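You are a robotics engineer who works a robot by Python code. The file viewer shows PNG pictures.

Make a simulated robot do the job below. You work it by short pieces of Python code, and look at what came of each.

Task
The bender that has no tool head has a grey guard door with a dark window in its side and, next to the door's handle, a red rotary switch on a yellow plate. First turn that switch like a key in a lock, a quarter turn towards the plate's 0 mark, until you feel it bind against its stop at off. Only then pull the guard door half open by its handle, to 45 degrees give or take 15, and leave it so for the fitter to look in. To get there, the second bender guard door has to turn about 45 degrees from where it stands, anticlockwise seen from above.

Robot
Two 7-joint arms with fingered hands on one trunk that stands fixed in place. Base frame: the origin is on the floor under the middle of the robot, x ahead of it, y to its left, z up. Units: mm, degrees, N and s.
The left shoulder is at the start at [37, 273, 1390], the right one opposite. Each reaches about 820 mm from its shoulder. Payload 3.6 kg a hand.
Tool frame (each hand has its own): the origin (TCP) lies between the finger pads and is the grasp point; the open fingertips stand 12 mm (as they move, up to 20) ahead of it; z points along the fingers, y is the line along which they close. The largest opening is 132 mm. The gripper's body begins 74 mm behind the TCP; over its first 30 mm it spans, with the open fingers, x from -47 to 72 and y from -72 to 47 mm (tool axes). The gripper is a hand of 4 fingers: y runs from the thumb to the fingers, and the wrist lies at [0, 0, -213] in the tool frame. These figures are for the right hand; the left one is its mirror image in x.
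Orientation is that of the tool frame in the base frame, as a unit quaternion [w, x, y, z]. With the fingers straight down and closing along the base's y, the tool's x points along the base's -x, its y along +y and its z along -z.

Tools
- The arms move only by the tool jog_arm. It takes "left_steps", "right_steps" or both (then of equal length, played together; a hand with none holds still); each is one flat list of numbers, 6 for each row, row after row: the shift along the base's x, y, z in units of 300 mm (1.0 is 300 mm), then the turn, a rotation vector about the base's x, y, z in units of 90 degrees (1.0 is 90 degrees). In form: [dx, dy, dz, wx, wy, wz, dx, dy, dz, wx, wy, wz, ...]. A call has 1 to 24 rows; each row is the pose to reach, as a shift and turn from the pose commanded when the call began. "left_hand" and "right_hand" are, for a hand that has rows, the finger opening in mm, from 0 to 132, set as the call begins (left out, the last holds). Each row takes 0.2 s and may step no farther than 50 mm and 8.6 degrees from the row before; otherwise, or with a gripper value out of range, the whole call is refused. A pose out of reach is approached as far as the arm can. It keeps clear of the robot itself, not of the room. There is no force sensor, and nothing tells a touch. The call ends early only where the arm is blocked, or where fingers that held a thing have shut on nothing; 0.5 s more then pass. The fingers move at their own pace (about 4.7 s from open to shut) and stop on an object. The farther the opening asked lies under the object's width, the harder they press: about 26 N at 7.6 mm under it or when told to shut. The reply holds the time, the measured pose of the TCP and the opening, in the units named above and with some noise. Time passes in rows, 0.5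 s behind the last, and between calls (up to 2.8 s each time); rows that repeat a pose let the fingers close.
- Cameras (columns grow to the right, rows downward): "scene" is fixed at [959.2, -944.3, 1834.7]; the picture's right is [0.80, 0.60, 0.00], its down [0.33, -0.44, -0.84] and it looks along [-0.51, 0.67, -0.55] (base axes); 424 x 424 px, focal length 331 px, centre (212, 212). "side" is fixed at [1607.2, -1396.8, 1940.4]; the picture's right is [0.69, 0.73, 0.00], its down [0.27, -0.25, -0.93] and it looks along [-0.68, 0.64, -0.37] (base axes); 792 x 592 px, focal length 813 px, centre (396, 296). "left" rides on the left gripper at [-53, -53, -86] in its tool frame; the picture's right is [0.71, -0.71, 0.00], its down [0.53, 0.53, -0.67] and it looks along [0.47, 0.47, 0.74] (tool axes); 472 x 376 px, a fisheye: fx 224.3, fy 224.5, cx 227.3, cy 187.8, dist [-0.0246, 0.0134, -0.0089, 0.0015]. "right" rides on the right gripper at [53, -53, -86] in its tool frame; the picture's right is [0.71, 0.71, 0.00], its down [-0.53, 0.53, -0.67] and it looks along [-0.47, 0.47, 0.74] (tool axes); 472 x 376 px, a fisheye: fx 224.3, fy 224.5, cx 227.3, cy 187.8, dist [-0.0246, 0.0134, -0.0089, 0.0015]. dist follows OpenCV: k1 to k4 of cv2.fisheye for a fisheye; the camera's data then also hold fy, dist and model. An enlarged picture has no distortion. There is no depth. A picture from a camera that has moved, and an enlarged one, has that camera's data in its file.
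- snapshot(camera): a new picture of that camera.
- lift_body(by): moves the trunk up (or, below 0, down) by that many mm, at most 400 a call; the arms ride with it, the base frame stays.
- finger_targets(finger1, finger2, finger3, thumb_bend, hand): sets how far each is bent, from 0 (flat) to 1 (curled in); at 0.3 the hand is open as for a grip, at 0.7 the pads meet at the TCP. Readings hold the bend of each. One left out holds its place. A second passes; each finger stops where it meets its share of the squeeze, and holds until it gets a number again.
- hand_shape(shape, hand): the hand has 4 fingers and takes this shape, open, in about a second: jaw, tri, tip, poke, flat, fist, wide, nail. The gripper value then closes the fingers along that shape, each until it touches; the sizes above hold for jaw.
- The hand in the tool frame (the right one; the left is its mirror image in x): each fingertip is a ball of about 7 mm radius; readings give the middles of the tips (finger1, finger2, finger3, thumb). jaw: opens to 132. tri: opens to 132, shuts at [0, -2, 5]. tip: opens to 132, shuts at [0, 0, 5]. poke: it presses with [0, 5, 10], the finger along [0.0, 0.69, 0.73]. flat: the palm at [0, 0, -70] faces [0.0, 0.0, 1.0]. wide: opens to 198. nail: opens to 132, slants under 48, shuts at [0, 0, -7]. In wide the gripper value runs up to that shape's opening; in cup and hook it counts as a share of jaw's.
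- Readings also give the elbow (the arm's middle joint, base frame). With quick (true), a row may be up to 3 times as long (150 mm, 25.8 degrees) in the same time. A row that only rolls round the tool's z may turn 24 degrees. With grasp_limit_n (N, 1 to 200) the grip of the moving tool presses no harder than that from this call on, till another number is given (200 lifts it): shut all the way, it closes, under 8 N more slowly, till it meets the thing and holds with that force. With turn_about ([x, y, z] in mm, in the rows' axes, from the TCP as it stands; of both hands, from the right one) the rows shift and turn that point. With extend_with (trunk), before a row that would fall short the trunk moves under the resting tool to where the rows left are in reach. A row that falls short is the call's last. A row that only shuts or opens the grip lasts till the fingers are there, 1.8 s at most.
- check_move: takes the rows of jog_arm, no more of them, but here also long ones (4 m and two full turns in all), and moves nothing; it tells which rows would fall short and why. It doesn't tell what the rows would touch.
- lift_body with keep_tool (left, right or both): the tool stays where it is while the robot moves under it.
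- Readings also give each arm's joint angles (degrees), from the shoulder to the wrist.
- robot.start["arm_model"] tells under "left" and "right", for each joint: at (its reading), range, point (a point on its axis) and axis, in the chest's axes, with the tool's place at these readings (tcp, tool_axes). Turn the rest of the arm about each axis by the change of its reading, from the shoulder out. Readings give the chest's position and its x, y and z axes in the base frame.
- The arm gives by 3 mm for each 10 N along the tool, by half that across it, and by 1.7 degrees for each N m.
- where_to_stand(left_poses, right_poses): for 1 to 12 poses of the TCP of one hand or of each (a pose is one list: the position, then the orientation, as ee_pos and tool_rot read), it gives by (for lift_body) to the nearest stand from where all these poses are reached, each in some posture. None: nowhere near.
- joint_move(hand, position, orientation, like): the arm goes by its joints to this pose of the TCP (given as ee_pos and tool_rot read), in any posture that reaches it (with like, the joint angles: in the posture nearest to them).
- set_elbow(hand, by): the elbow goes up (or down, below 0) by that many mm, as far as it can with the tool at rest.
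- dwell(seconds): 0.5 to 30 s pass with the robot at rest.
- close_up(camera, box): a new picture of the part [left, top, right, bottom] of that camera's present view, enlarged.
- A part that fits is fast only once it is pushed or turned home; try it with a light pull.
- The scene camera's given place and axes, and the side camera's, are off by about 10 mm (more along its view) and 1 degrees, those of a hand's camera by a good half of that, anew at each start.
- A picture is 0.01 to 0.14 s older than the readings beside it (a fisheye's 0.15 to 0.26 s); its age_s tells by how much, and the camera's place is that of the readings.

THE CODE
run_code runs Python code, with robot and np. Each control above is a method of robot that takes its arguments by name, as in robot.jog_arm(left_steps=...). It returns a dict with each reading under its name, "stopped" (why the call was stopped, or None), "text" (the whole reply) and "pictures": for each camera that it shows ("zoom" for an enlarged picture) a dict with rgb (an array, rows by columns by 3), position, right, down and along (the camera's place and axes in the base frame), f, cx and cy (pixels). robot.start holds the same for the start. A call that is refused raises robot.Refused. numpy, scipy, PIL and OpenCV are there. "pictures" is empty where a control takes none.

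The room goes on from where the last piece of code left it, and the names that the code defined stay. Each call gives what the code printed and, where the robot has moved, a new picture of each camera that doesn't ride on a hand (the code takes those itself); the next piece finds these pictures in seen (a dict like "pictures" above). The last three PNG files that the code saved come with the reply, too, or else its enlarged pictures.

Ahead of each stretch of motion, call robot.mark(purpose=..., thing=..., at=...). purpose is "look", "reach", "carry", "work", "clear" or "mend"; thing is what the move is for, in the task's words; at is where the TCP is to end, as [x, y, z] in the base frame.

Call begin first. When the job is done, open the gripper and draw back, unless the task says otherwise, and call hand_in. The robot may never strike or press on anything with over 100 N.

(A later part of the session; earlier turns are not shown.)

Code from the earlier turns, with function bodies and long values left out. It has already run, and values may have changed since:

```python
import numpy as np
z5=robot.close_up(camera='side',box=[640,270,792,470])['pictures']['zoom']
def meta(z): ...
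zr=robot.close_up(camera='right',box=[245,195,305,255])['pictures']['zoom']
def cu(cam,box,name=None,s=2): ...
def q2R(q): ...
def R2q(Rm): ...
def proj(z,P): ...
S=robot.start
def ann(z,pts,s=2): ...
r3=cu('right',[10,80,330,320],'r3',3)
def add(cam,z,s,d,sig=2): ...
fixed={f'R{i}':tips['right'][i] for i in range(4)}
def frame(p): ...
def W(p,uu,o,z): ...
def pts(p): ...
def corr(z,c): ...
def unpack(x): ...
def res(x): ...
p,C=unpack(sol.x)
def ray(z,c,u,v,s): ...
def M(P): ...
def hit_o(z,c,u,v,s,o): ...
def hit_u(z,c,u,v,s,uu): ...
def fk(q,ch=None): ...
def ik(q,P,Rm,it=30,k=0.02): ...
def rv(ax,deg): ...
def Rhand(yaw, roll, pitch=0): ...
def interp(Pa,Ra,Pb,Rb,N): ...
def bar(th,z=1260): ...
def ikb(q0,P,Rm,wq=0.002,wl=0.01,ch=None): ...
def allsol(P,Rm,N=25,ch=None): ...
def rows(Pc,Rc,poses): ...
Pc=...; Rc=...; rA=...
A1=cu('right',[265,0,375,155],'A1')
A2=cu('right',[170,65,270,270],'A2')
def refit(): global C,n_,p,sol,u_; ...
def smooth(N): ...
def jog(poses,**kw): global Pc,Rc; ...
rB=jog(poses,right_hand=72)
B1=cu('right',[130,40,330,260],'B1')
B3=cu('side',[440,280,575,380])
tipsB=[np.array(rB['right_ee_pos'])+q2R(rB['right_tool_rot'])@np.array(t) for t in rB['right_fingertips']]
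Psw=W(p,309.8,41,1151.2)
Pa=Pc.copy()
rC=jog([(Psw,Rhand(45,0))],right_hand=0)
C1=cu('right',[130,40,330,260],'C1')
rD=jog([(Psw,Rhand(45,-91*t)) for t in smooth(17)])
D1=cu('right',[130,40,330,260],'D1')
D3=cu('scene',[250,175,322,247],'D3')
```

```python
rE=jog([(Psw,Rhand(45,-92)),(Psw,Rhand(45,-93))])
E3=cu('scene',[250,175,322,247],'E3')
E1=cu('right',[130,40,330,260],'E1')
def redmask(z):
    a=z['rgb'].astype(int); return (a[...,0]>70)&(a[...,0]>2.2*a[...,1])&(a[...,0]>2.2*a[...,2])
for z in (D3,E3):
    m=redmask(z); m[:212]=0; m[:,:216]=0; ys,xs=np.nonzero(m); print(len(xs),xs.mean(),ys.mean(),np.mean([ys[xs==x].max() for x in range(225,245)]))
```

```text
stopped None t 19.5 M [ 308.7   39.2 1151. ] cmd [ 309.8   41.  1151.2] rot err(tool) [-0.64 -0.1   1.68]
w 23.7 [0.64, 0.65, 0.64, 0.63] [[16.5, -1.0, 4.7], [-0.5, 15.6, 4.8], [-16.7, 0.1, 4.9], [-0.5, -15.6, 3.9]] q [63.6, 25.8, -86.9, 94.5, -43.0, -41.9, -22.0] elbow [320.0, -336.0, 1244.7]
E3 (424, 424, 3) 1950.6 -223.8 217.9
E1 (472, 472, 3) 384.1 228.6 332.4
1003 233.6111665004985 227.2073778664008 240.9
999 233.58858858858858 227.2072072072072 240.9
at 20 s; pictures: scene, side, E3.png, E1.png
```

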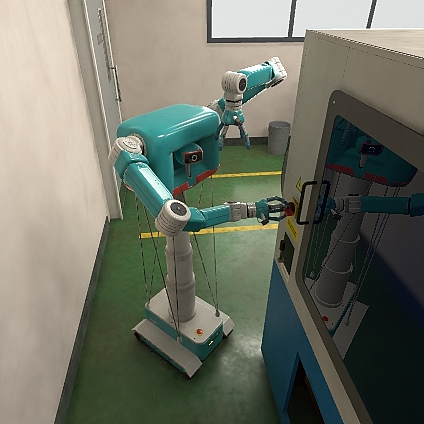

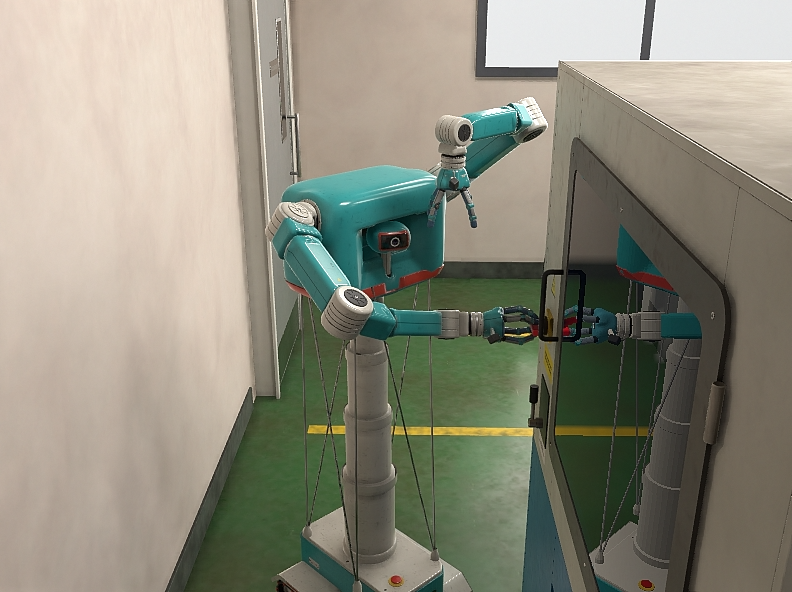

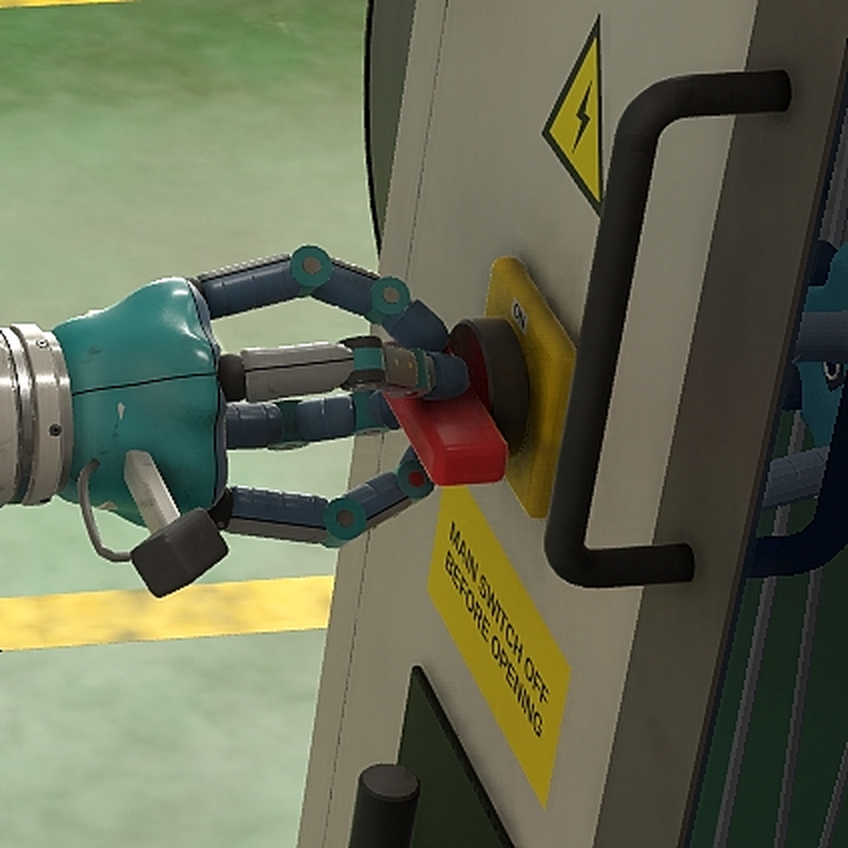

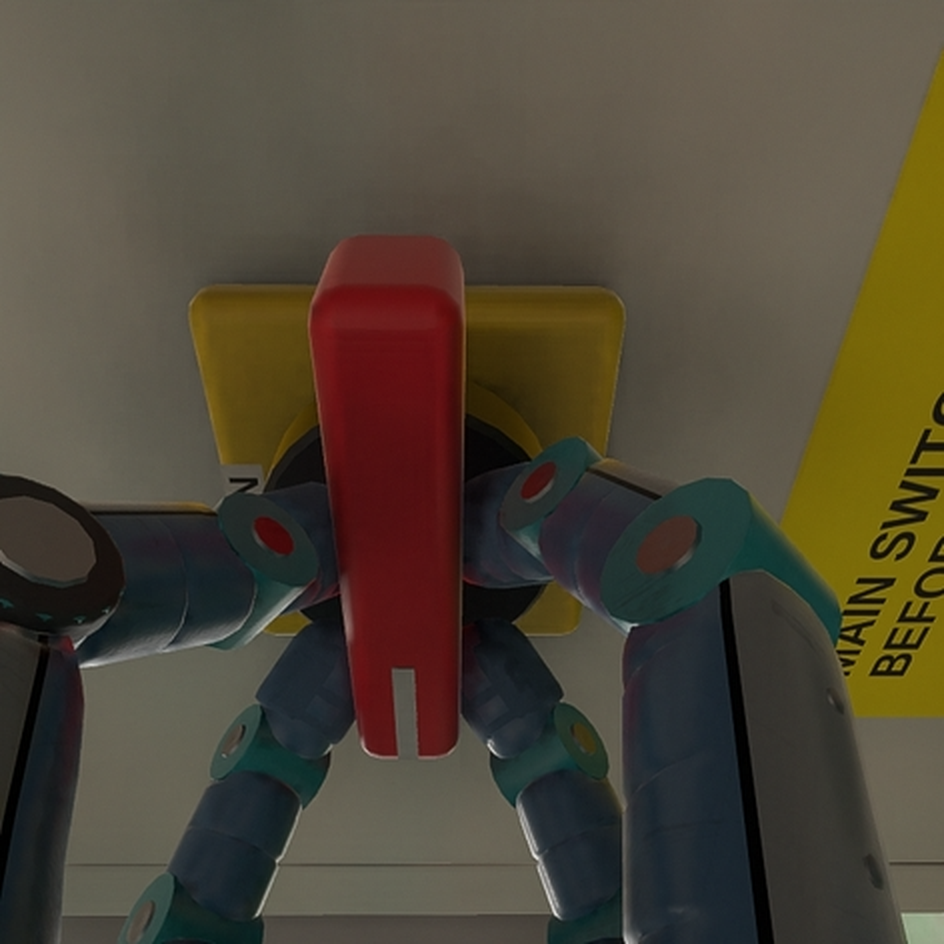

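```python
HU,HO=1346,6
def bar(th,z=1261):
    a=np.radians(th); du,do=453.7-HU,47.8-HO
    return W(p,HU+du*np.cos(a)+do*np.sin(a),HO-du*np.sin(a)+do*np.cos(a),z)
Y0,Y1=22,38
Rh=Rhand(Y0,-90); Ph_pre=bar(0)-Rh[:,2]*55
back=[(Psw,Rhand(45,-92)),(Psw,Rhand(45,-91))]+[(W(p,309.8,o,1151.2),Rhand(45,-90)) for o in (45,55,70,84)]
Pa=back[-1][0];P1_=W(p,315,115,1160);P2_=bar(0)-Rh[:,2]*95
over=[((1-t)**3*Pa+3*t*(1-t)**2*P1_+3*t*t*(1-t)*P2_+t**3*Ph_pre,Rhand(45+(Y0-45)*t,-90)) for t in smooth(10)]
arc=[(bar(th),Rhand(Y0+(Y1-Y0)*th/45,-90)) for th in (0,9,18,27,36,45)]
txt=robot.check_move(right_steps=rows(Pc,Rc,back[2:]+over+arc+[(bar(45)-Rhand(Y1,-90)[:,2]*100,Rhand(Y1,-90))]))['text'];print(txt)
if txt.startswith('every row'):
    robot.mark(purpose='clear',thing='red rotary switch',at=[float(x) for x in Pa])
    r=jog(back,right_hand=60)
    if r['stopped'] is None:
        robot.mark(purpose='reach',thing='guard door handle',at=[float(x) for x in bar(0)])
        rF=jog(over)
        F1=cu('right',[120,40,340,280])
        tipsF=[np.array(rF['right_ee_pos'])+q2R(rF['right_tool_rot'])@np.array(t) for t in rF['right_fingertips']]
        ann(corr(F1,C['right']),tipsF+[bar(0,z) for z in (1211,1261,1311)]+[pts(p)[k] for k in ('hT','hB')],2).save('F1.png')
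        F3=cu('scene',[250,165,335,250],'F3')
        F2=cu('left',[60,0,140,60],'F2')
```

```text
every row is in reach
right fingertips at the last pose, as now bent (base frame): [[317.0, -736.0, 1249.0], [303.0, -718.0, 1250.0], [303.0, -717.0, 1273.0], [317.0, -736.0, 1272.0]]
stopped None t 21.1 M [ 310.2   83.9 1150.9] cmd [ 309.8   84.  1151.2] rot err(tool) [ 0.05 -0.13 -0.06]
w 59.4 [0.52, 0.52, 0.52, 0.52] [[36.8, -0.5, 5.3], [-0.2, 37.6, 4.8], [-36.8, -0.2, 5.4], [-0.1, -35.9, 5.1]] q [61.4, 32.0, -88.2, 104.7, -43.8, -46.3, -22.8] elbow [309.6, -374.0, 1241.9]
stopped None t 23.4 M [ 431.9   97.8 1261.3] cmd [ 432.3   98.4 1261. ] rot err(tool) [ 0.08 -0.12  0.01]
w 59.4 [0.52, 0.52, 0.52, 0.52] [[36.8, -0.5, 5.3], [-0.2, 37.6, 4.8], [-36.8, -0.2, 5.4], [-0.1, -35.9, 5.1]] q [70.8, 41.8, -80.3, 113.2, -19.1, -64.2, -34.8] elbow [320.7, -404.1, 1312.6]
None (472, 472, 3) 344.3 229.0 304.7
0 [584.4 369.4]
1 [554.7 640.4]
2 [279.3 634.9]
3 [218.6 377.8]
4 [654.3 388.6]
5 [423.7 388.6]
6 [193.9 388.6]
7 [138.6 379.1]
8 [724.2 379.1]
F3 (424, 424, 3) 1652.3 -189.6 234.4
F2 (472, 472, 3) 282.2 605.0 605.0
at 23 s; pictures: scene, side, F1.png, F3.png, F2.png
```

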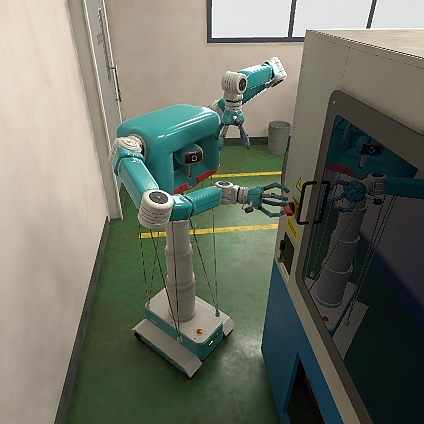

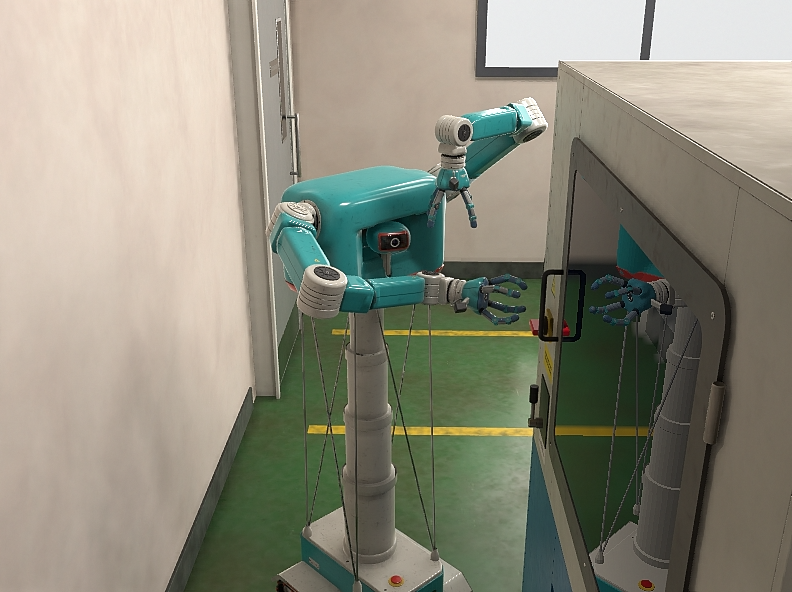

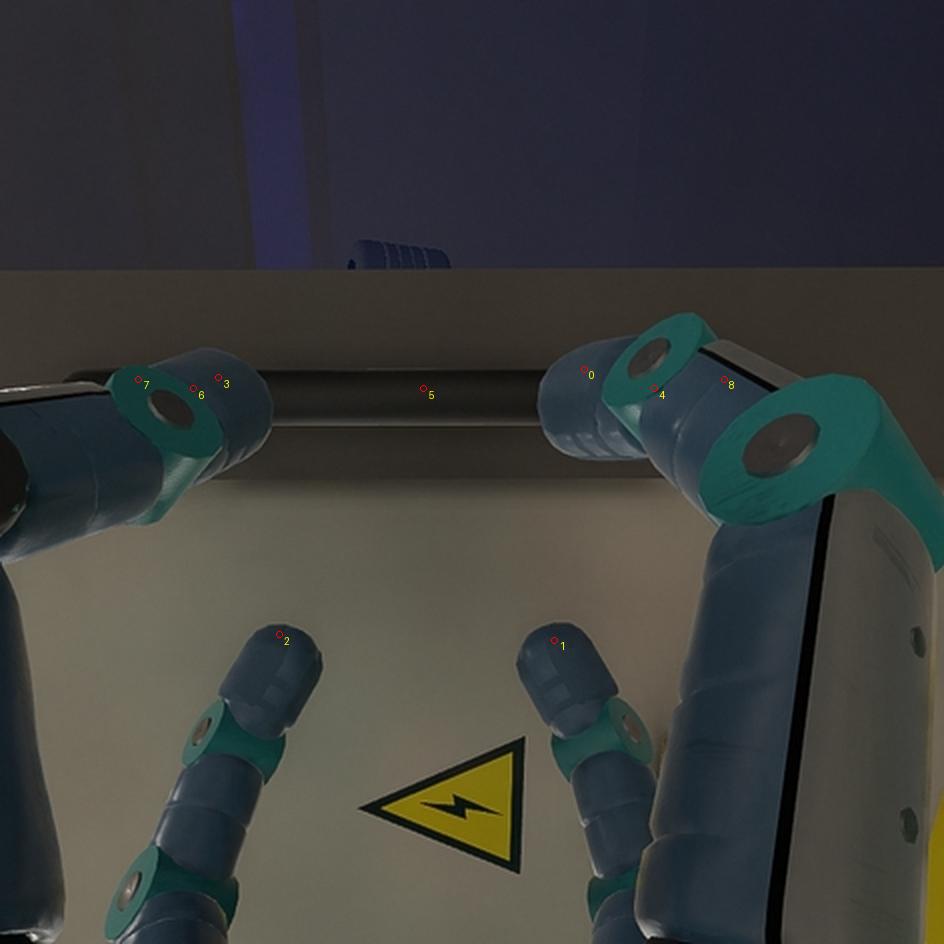

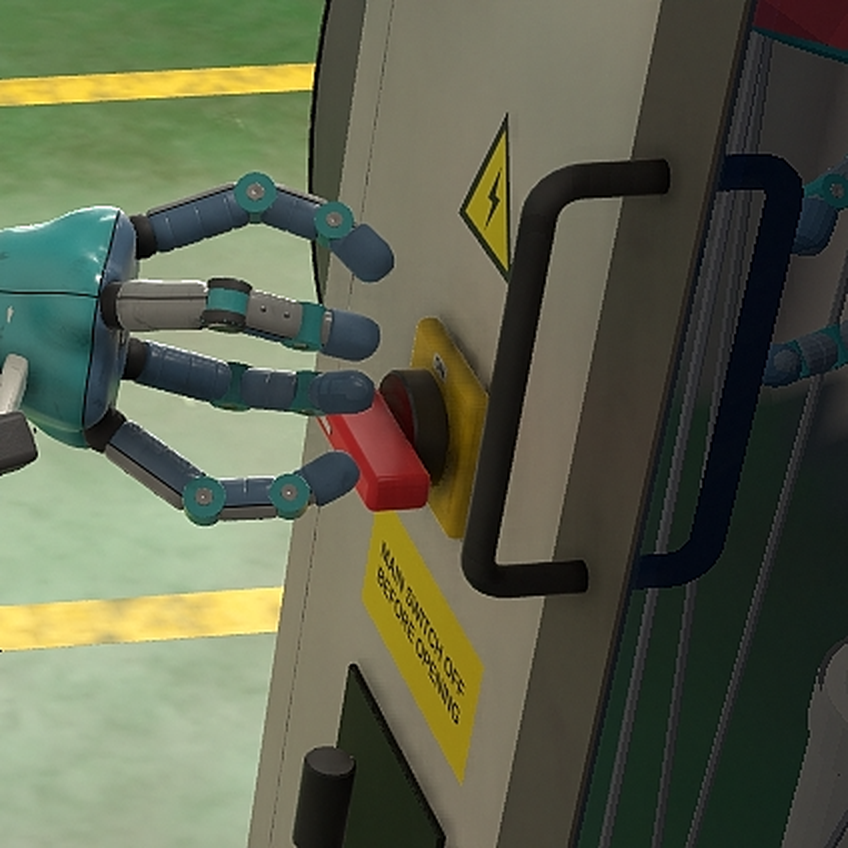

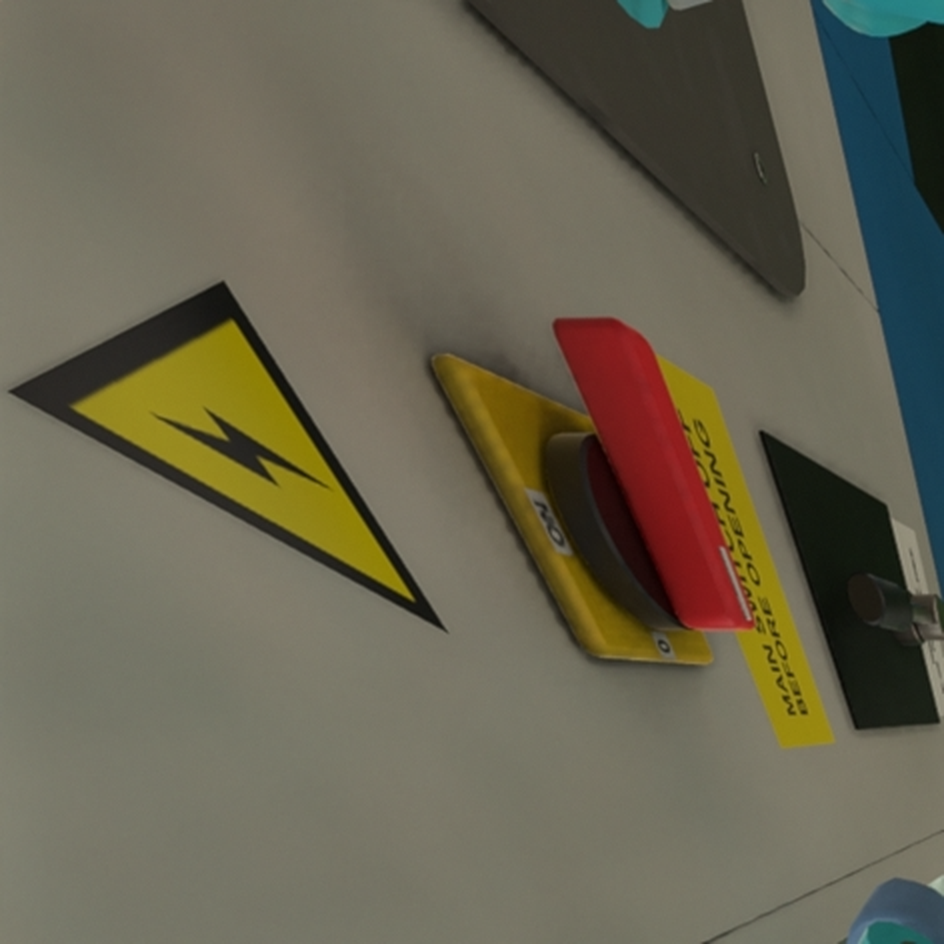

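```python
for z,r in ((zr,S),(A1,rA),(B1,rB),(C1,rC),(D1,rD),(F1,rF)):
    Rm=q2R(r['right_tool_rot']); print((Rm.T@(z['position']-np.array(r['right_ee_pos']))).round(1),(Rm.T@z['along']).round(4),M(fk(r['right_joint angles'])[0]).round(1),M(np.array(r['right_ee_pos'])).round(1))
Q=pts(p)
for k in('tA','tL','tR'): print(k,(proj(corr(F1,C['right']),Q[k])*2).round())
print(hit_o(F1,C['right'],420,398,2,47.8),hit_o(F1,C['right'],420,478,2,7.5),hit_o(F1,C['right'],358,808,2,0))
print(hit_o(F2,C['left'],724,549,2,49.5),hit_o(F2,C['left'],749,617,2,49.5))
```

```text
[ 52.4 -51.1 -85.2] [-0.472   0.4728  0.7441] [ 462.4  485.  1471.1] [ 462.7  484.5 1468.1]
[ 55.1 -53.6 -84.3] [-0.4726  0.4724  0.744 ] [ 439.4  205.  1172.8] [ 439.5  204.9 1172.1]
[ 53.8 -53.6 -82.8] [-0.4719  0.4732  0.7439] [ 309.6  106.2 1153.4] [ 310.4  107.1 1150.4]
[ 55.7 -52.5 -85.7] [-0.4721  0.4727  0.7442] [ 308.4   40.2 1156.2] [ 310.5   38.8 1153.5]
[ 51.8 -50.7 -84. ] [-0.4743  0.471   0.7437] [ 307.4   40.2 1153.3] [ 308.6   39.2 1151. ]
[ 52.6 -50.7 -85.1] [-0.4737  0.474   0.7423] [ 430.3   99.1 1264.2] [ 431.9   97.8 1261.3]
tA [354. 811.]
tL [519. 879.]
tR [524. 738.]
[ 451.7   47.8 1261.8] [ 427.9    7.5 1264.6] [ 310.7    0.  1289.2]
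[ 308.    49.5 1149.8] [ 289.9   49.5 1150.3]
at 23 s; pictures: none, as the robot has not moved
```

```python
def bar(th,z=1261):
    a=np.radians(th); du,do=453-HU,47.8-HO
    return W(p,HU+du*np.cos(a)+do*np.sin(a),HO-du*np.sin(a)+do*np.cos(a),z)
def hpose(th):
    Rm=Rhand(Y0+(Y1-Y0)*th/45,-90); return bar(th)+Rm[:,2]*0.5,Rm
Pg,Rg=hpose(0)
robot.mark(purpose='reach',thing='guard door handle',at=[float(x) for x in Pg])
Pa=Pc.copy()
r=jog([(Pa+(Pg-Pa)*t,Rg) for t in smooth(5)],right_hand=44)
rG=jog([(Pg,Rg)],right_hand=0)
G1=cu('right',[120,40,340,280],'G1')
G3=cu('scene',[250,165,335,250],'G3')
```

```text
stopped None t 24.8 M [ 451.7   46.4 1258.3] cmd [ 453.2   47.3 1261. ] rot err(tool) [ 0.1  -0.2  -0.04]
w 42.6 [0.57, 0.57, 0.57, 0.57] [[28.0, -0.4, 5.2], [0.3, 27.9, 4.5], [-27.9, -0.1, 5.3], [-1.3, -28.0, 5.7]] q [73.3, 36.3, -80.1, 99.4, -18.6, -56.5, -32.6] elbow [330.3, -373.9, 1317.1]
stopped None t 26.9 M [ 455.2   46.6 1259.5] cmd [ 453.2   47.3 1261. ] rot err(tool) [0.1  0.04 0.1 ]
w 9.8 [0.67, 0.68, 0.68, 0.65] [[9.7, -0.4, 6.3], [0.4, 10.0, 4.7], [-9.6, 0.3, 4.7], [-0.2, -14.8, 4.9]] q [73.4, 36.3, -80.0, 99.2, -18.4, -56.6, -32.6] elbow [334.6, -374.6, 1318.4]
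G1 (472, 472, 3) 344.3 229.0 304.7
G3 (424, 424, 3) 1652.3 -189.6 234.4
at 27 s; pictures: scene, side, G1.png, G3.png
```

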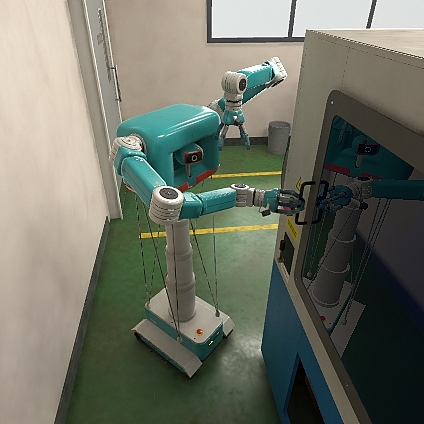

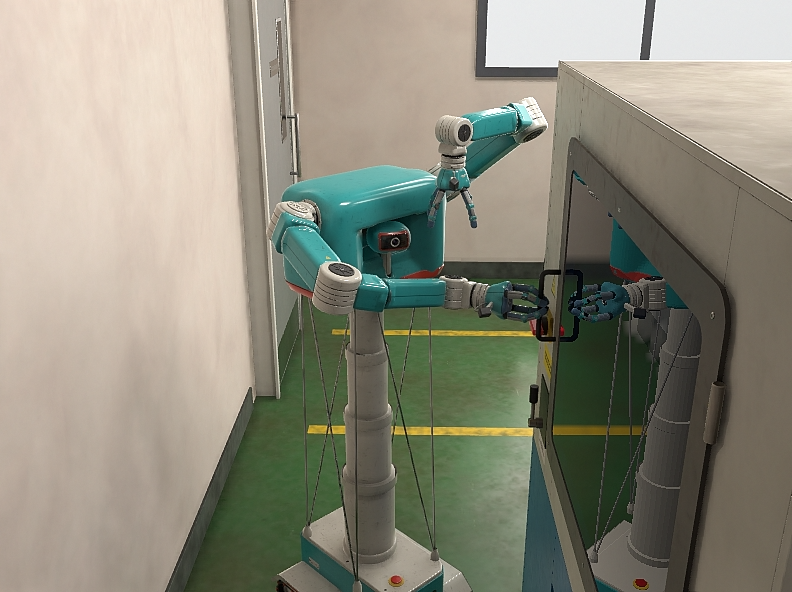

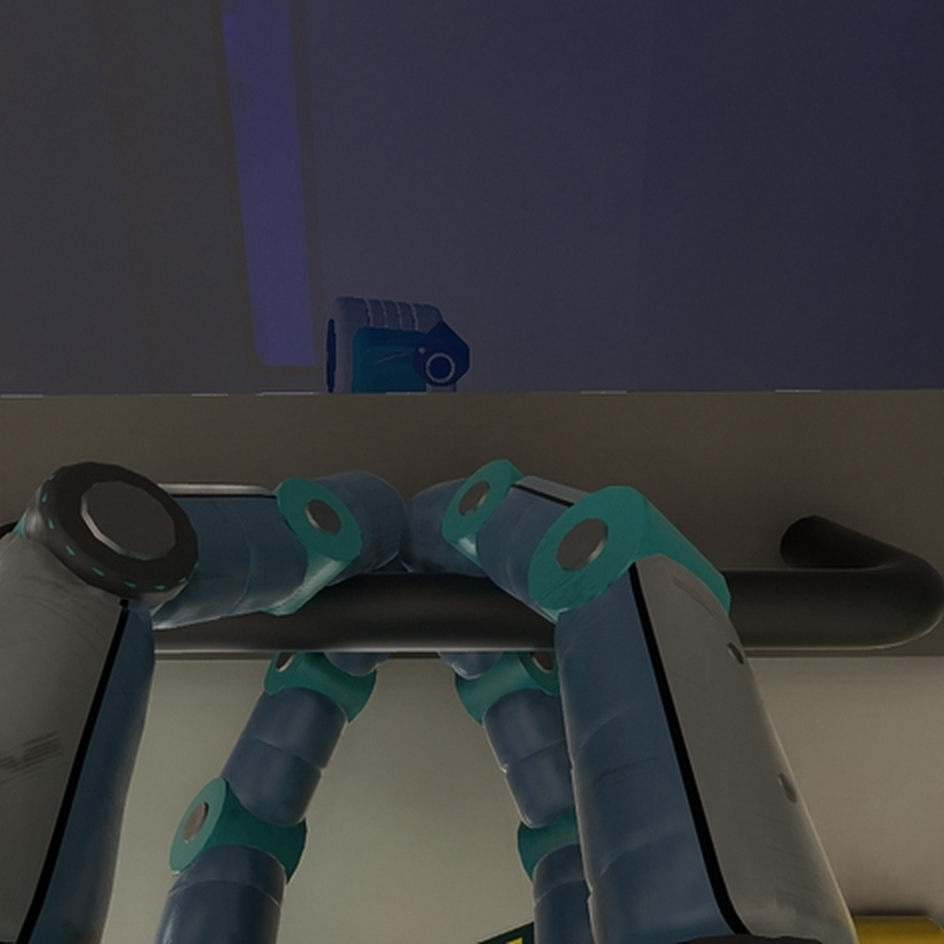

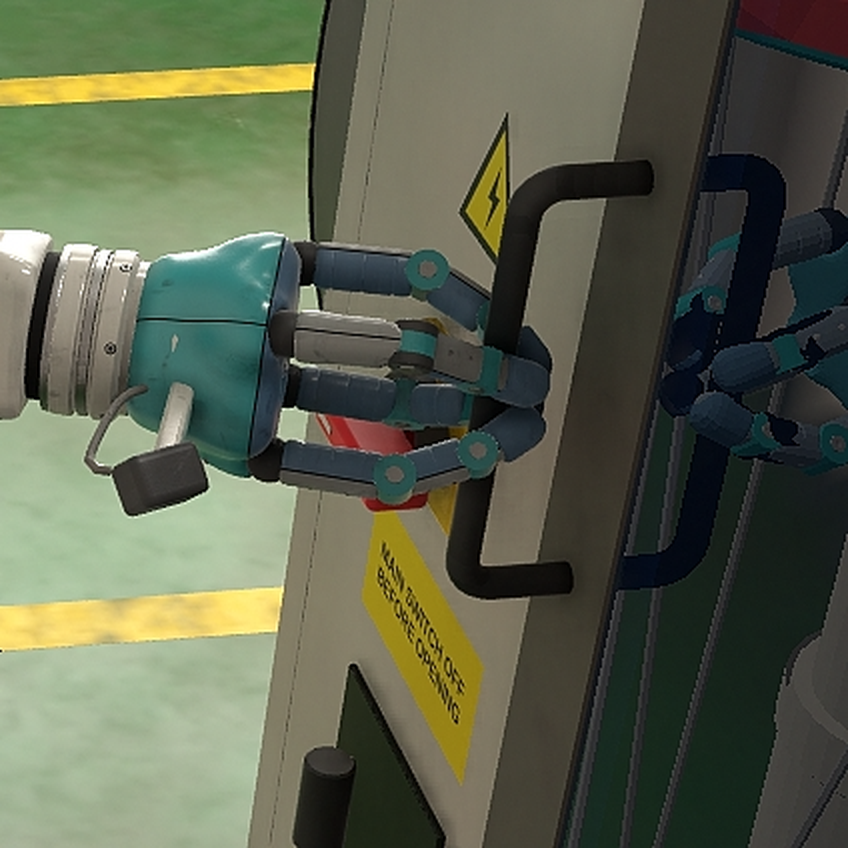

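```python
print('hinge',[hit_o(z5,C['side'],*q,1,o) for o in (4,8) for q in [(575,338),(549,508)]],[hit_o(r3,C['right'],*q,3,5) for q in [(40,793),(440,452),(470,427)]])
print('bar now',[hit_u(G3,C['scene'],*q,2,454) for q in [(494,280),(529,280)]],[hit_u(F3,C['scene'],*q,2,454) for q in [(509,280),(544,280)]])
th0=0.4
off=Rc.T@(Pc-bar(th0)); print(off)
def hpose(th):
    Rm=Rhand(Y0+(Y1-Y0)*(th-th0)/(45-th0),-90); return bar(th)+Rm@off,Rm
v=np.minimum(1,np.minimum((np.arange(24)+0.7)/6,(23.5-np.arange(24))/8)); s=np.cumsum(v)/v.sum()
arc=[hpose(th0+(45-th0)*t) for t in s]
print(np.linalg.norm(np.diff([Pc]+[a[0] for a in arc],axis=0),axis=1).round())
txt=robot.check_move(right_steps=rows(Pc,Rc,arc))['text'];print(txt)
if txt.startswith('every row'):
    robot.mark(purpose='work',thing='guard door',at=[float(x) for x in arc[-1][0]])
    rH=jog(arc)
    H1=cu('right',[120,40,340,280],'H1')
```

```text
hinge [array([1344. ,    4. , 1534.3]), array([1345.4,    4. , 1465.1]), array([1353.8,    8. , 1539.4]), array([1355.1,    8. , 1471. ])] [array([1342.4,    5. , 1474.9]), array([1349.6,    5. , 1048.6]), array([1349.5,    5. ,  991.5])]
bar now [array([ 454. ,   59.3, 1304.8]), array([ 454. ,   47.2, 1304.1])] [array([ 454. ,   54.1, 1304.5]), array([ 454. ,   42. , 1303.7])]
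[-1.92259155  1.92259155  6.11773804]
[ 5. 11. 18. 25. 32. 38. 40. 40. 40. 40. 40. 40. 40. 40. 40. 40. 38. 33.
 28. 23. 18. 13.  8.  3.]
every row is in reach
right fingertips at the last pose, as now bent (base frame): [[398.0, -663.0, 1254.0], [387.0, -653.0, 1254.0], [387.0, -653.0, 1268.0], [398.0, -667.0, 1272.0]]
stopped None t 32.2 M [ 743.6  657.2 1261.8] cmd [ 742.2  660.6 1261. ] rot err(tool) [0.12 0.29 0.15]
w 6.0 [0.71, 0.7, 0.72, 0.67] [[4.7, 0.0, 4.2], [0.0, 6.7, 4.5], [-4.6, 0.0, 3.4], [-0.5, -6.4, 2.0]] q [26.3, 100.6, -75.9, 58.1, -135.2, -85.5, 102.5] elbow [63.8, -591.4, 1405.5]
H1 (472, 472, 3) 344.3 229.0 304.7
at 32 s; pictures: scene, side, H1.png
```

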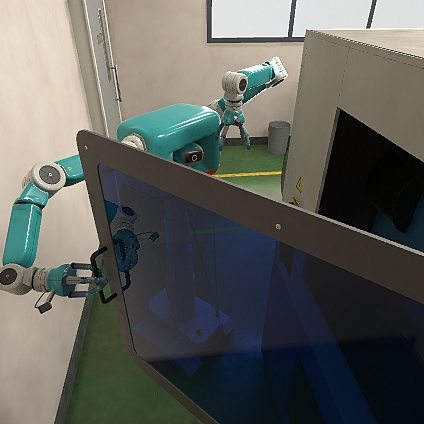

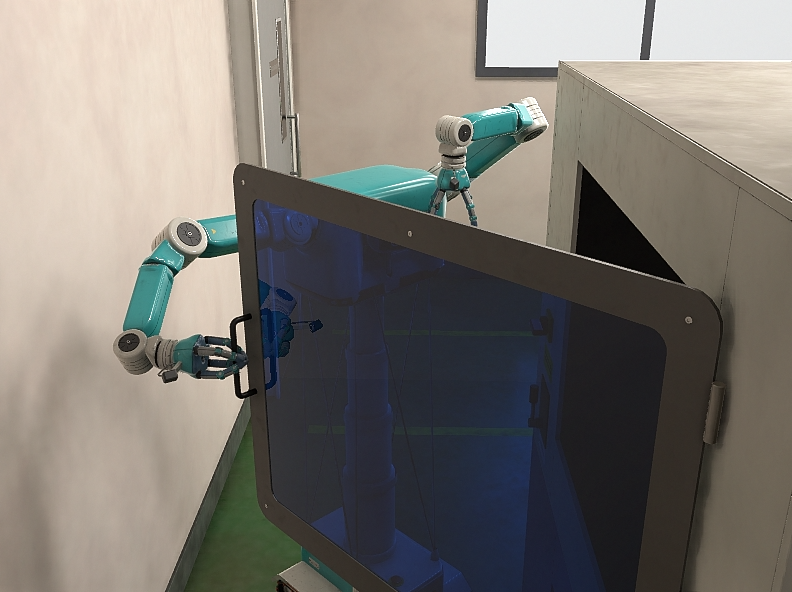

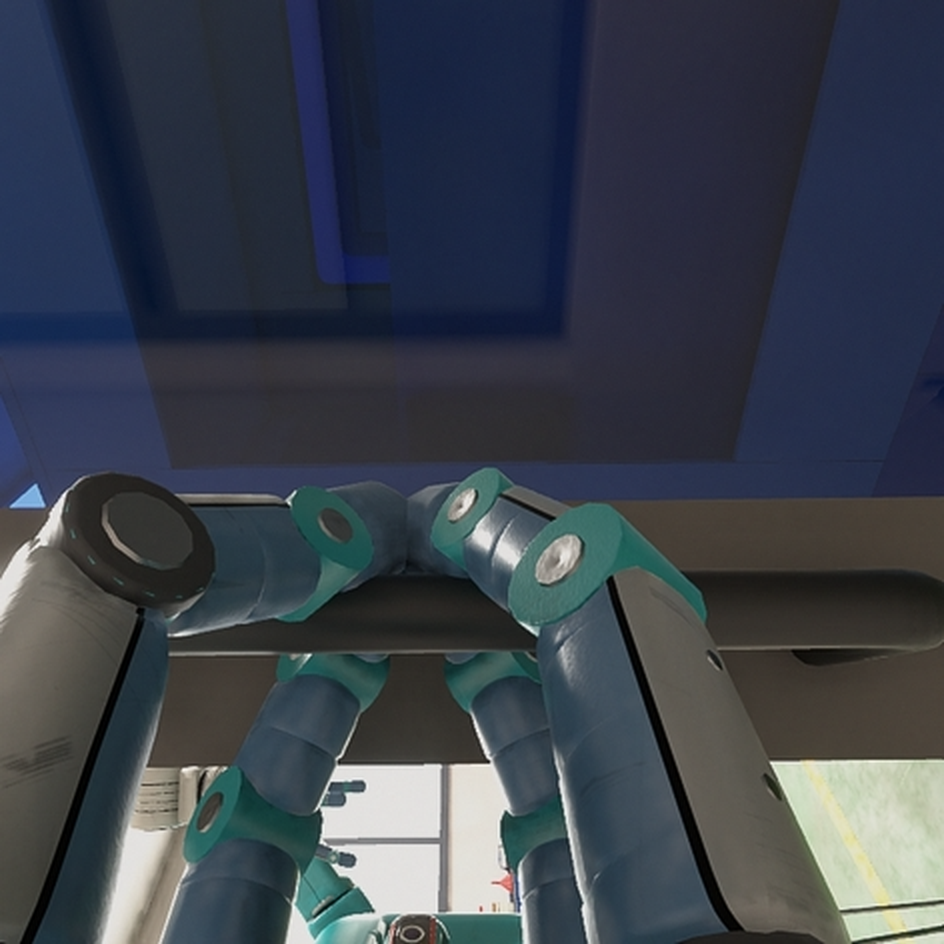

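```python
def door_angle(z,uv,s=1):
    P=[]
    for q in uv:
        a,d=ray(z,C['side'],*q,s); P.append(M(a+d*(p['scz1']-a[2])/d[2]))
    P=np.array(P); dd=P[0]-P[-1]; return np.degrees(np.arctan2(dd[1],-dd[0])),P.round()
ang,_=door_angle(seen['side'],[(243.5,182.5),(409.5,233.5),(688.5,320.5)]);print(ang,_)
for q in [(253,412),(183,590)]:
    a,d=ray(seen['side'],C['side'],*q,1); print('wall',M(a-d*a[2]/d[2]).round())
Pa=Pc.copy();zt=Rc[:,2].copy();Pe=np.array([275,-690,1261.])
P1_=Pa-zt*60;P2_=Pe+np.array([35,-8,0])
ret=[((1-t)**3*Pa+3*t*(1-t)**2*P1_+3*t*t*(1-t)*P2_+t**3*Pe,Rhand(Y1-16*t*t,-90)) for t in smooth(9)]
print('wrist out',[round(M(P-R_[:,2]*213)[1]) for P,R_ in ret])
txt=robot.check_move(right_steps=rows(Pc,Rc,ret))['text'];print(txt)
if txt.startswith('every row') and abs(ang-45)<6:
    robot.mark(purpose='clear',thing='guard door handle',at=[float(x) for x in Pe])
    r=jog([(Pc,Rc)],right_hand=54)
    if r['right_gripper_width']>40:
        rI=jog(ret)
        I1=cu('side',[200,140,460,420],'I1',1.5)
        I2=cu('left',[60,0,140,60],'I2')
```

```text
44.61456168182831 [[ 726.  630. 1599.]
 [1023.  335. 1599.]
 [1326.   39. 1599.]]
wall [-1274.  1102.     0.]
wall [ -62. 1108.   -0.]
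wrist out [877, 891, 910, 927, 941, 950, 954, 956, 956]
every row is in reach
right fingertips at the last pose, as now bent (base frame): [[280.0, -691.0, 1258.0], [278.0, -684.0, 1257.0], [277.0, -686.0, 1264.0], [279.0, -694.0, 1266.0]]
stopped None t 33.3 M [ 741.4  660.  1260.5] cmd [ 742.2  660.6 1261. ] rot err(tool) [0.12 0.1  0.18]
w 54.8 [0.54, 0.54, 0.54, 0.53] [[32.9, 0.0, 5.2], [0.8, 33.5, 5.4], [-32.5, 0.2, 4.8], [0.0, -33.3, 5.0]] q [26.0, 100.6, -76.1, 58.1, -134.8, -85.9, 102.1] elbow [62.9, -589.5, 1402.6]
stopped None t 35.4 M [ 684.7  760.9 1261.4] cmd [ 682.6  760.2 1261. ] rot err(tool) [0.01 0.11 0.08]
w 54.9 [0.54, 0.54, 0.54, 0.53] [[32.9, 0.0, 5.2], [0.8, 33.5, 5.4], [-33.8, 0.1, 5.0], [0.0, -33.3, 5.0]] q [8.2, 115.7, -86.5, 78.9, -110.9, -92.3, 83.6] elbow [22.8, -575.6, 1471.1]
I1 (592, 792, 3) 1719.4 535.5 329.8
I2 (472, 472, 3) 282.2 605.0 605.0
at 35 s; pictures: scene, side, I1.png, I2.png
```

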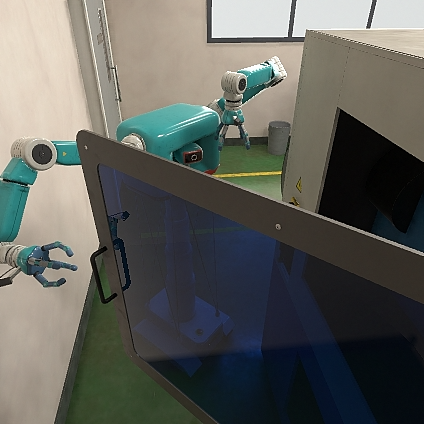

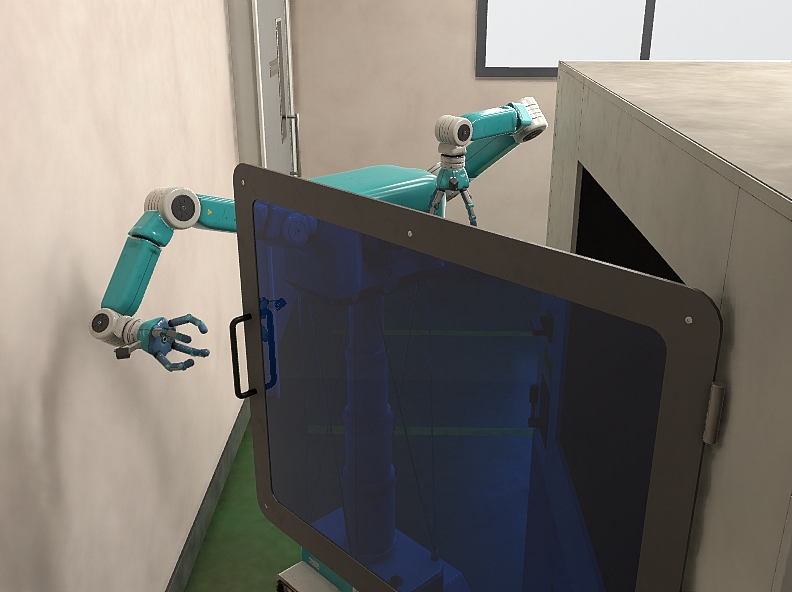

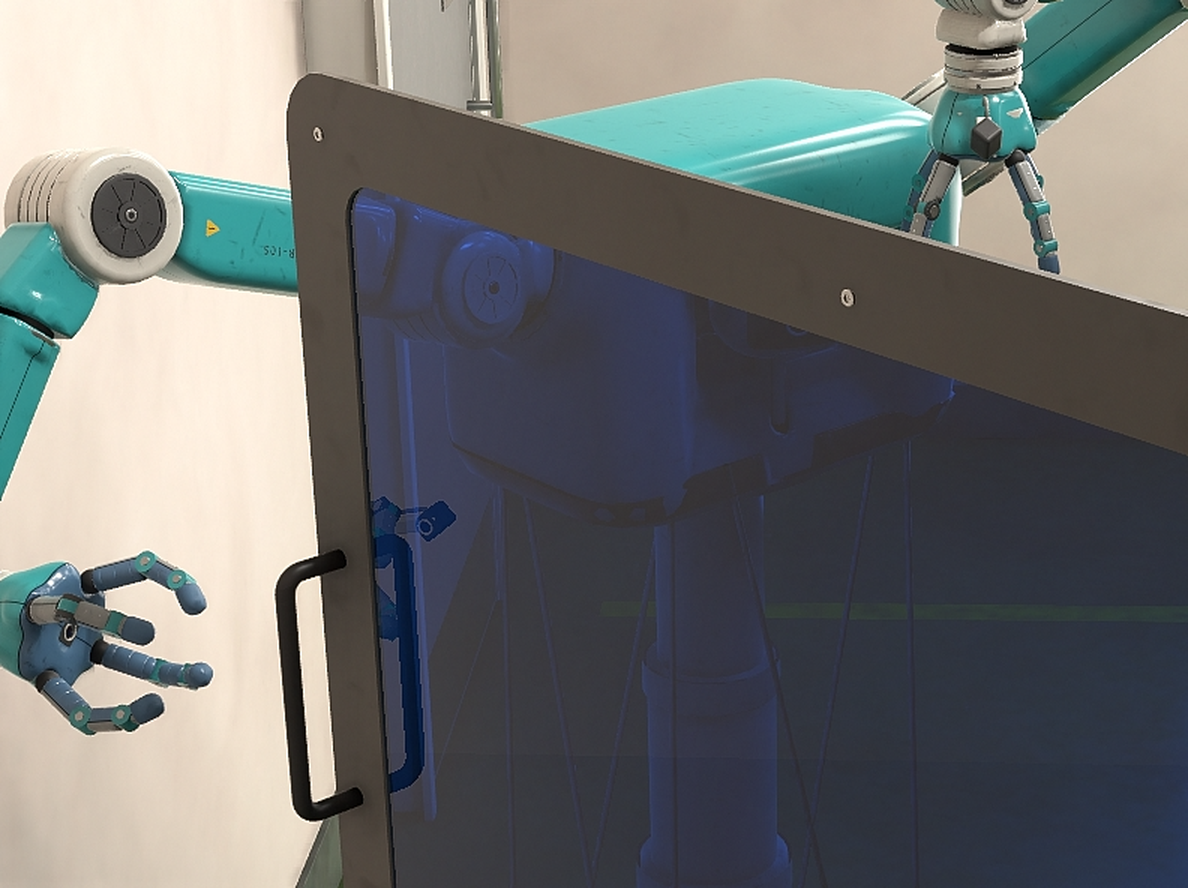

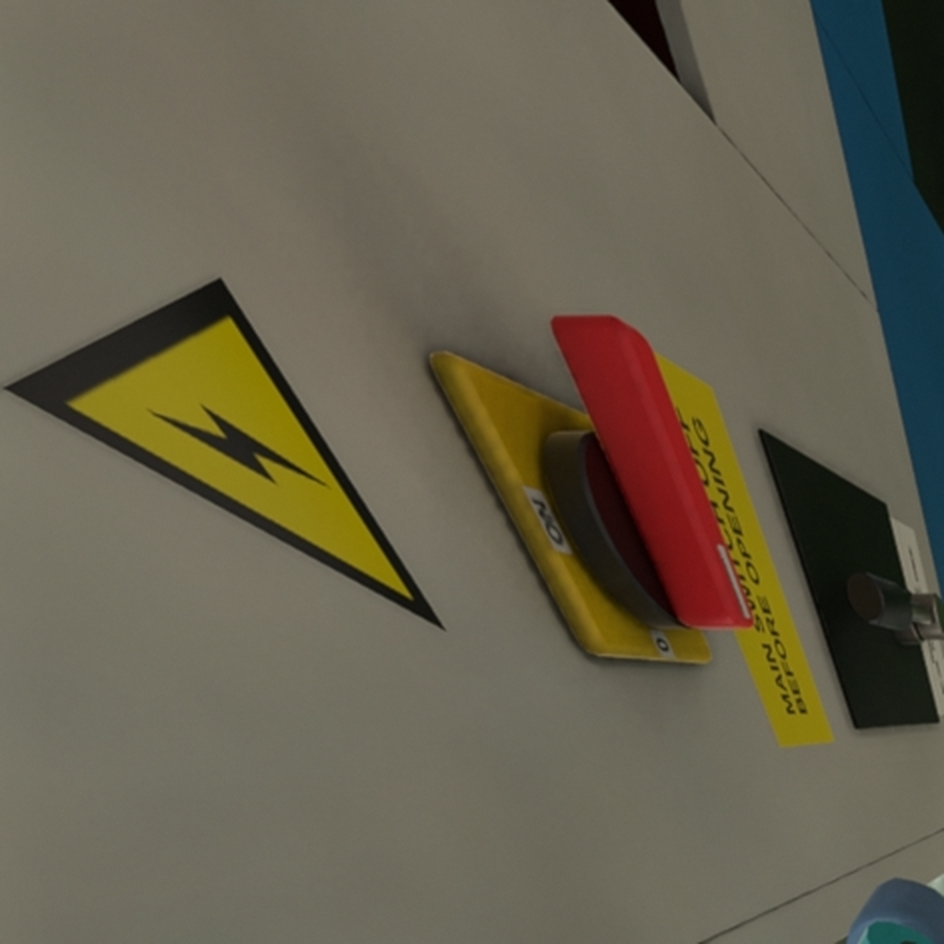

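Request:
hand_in()

```text
Handed in.
```

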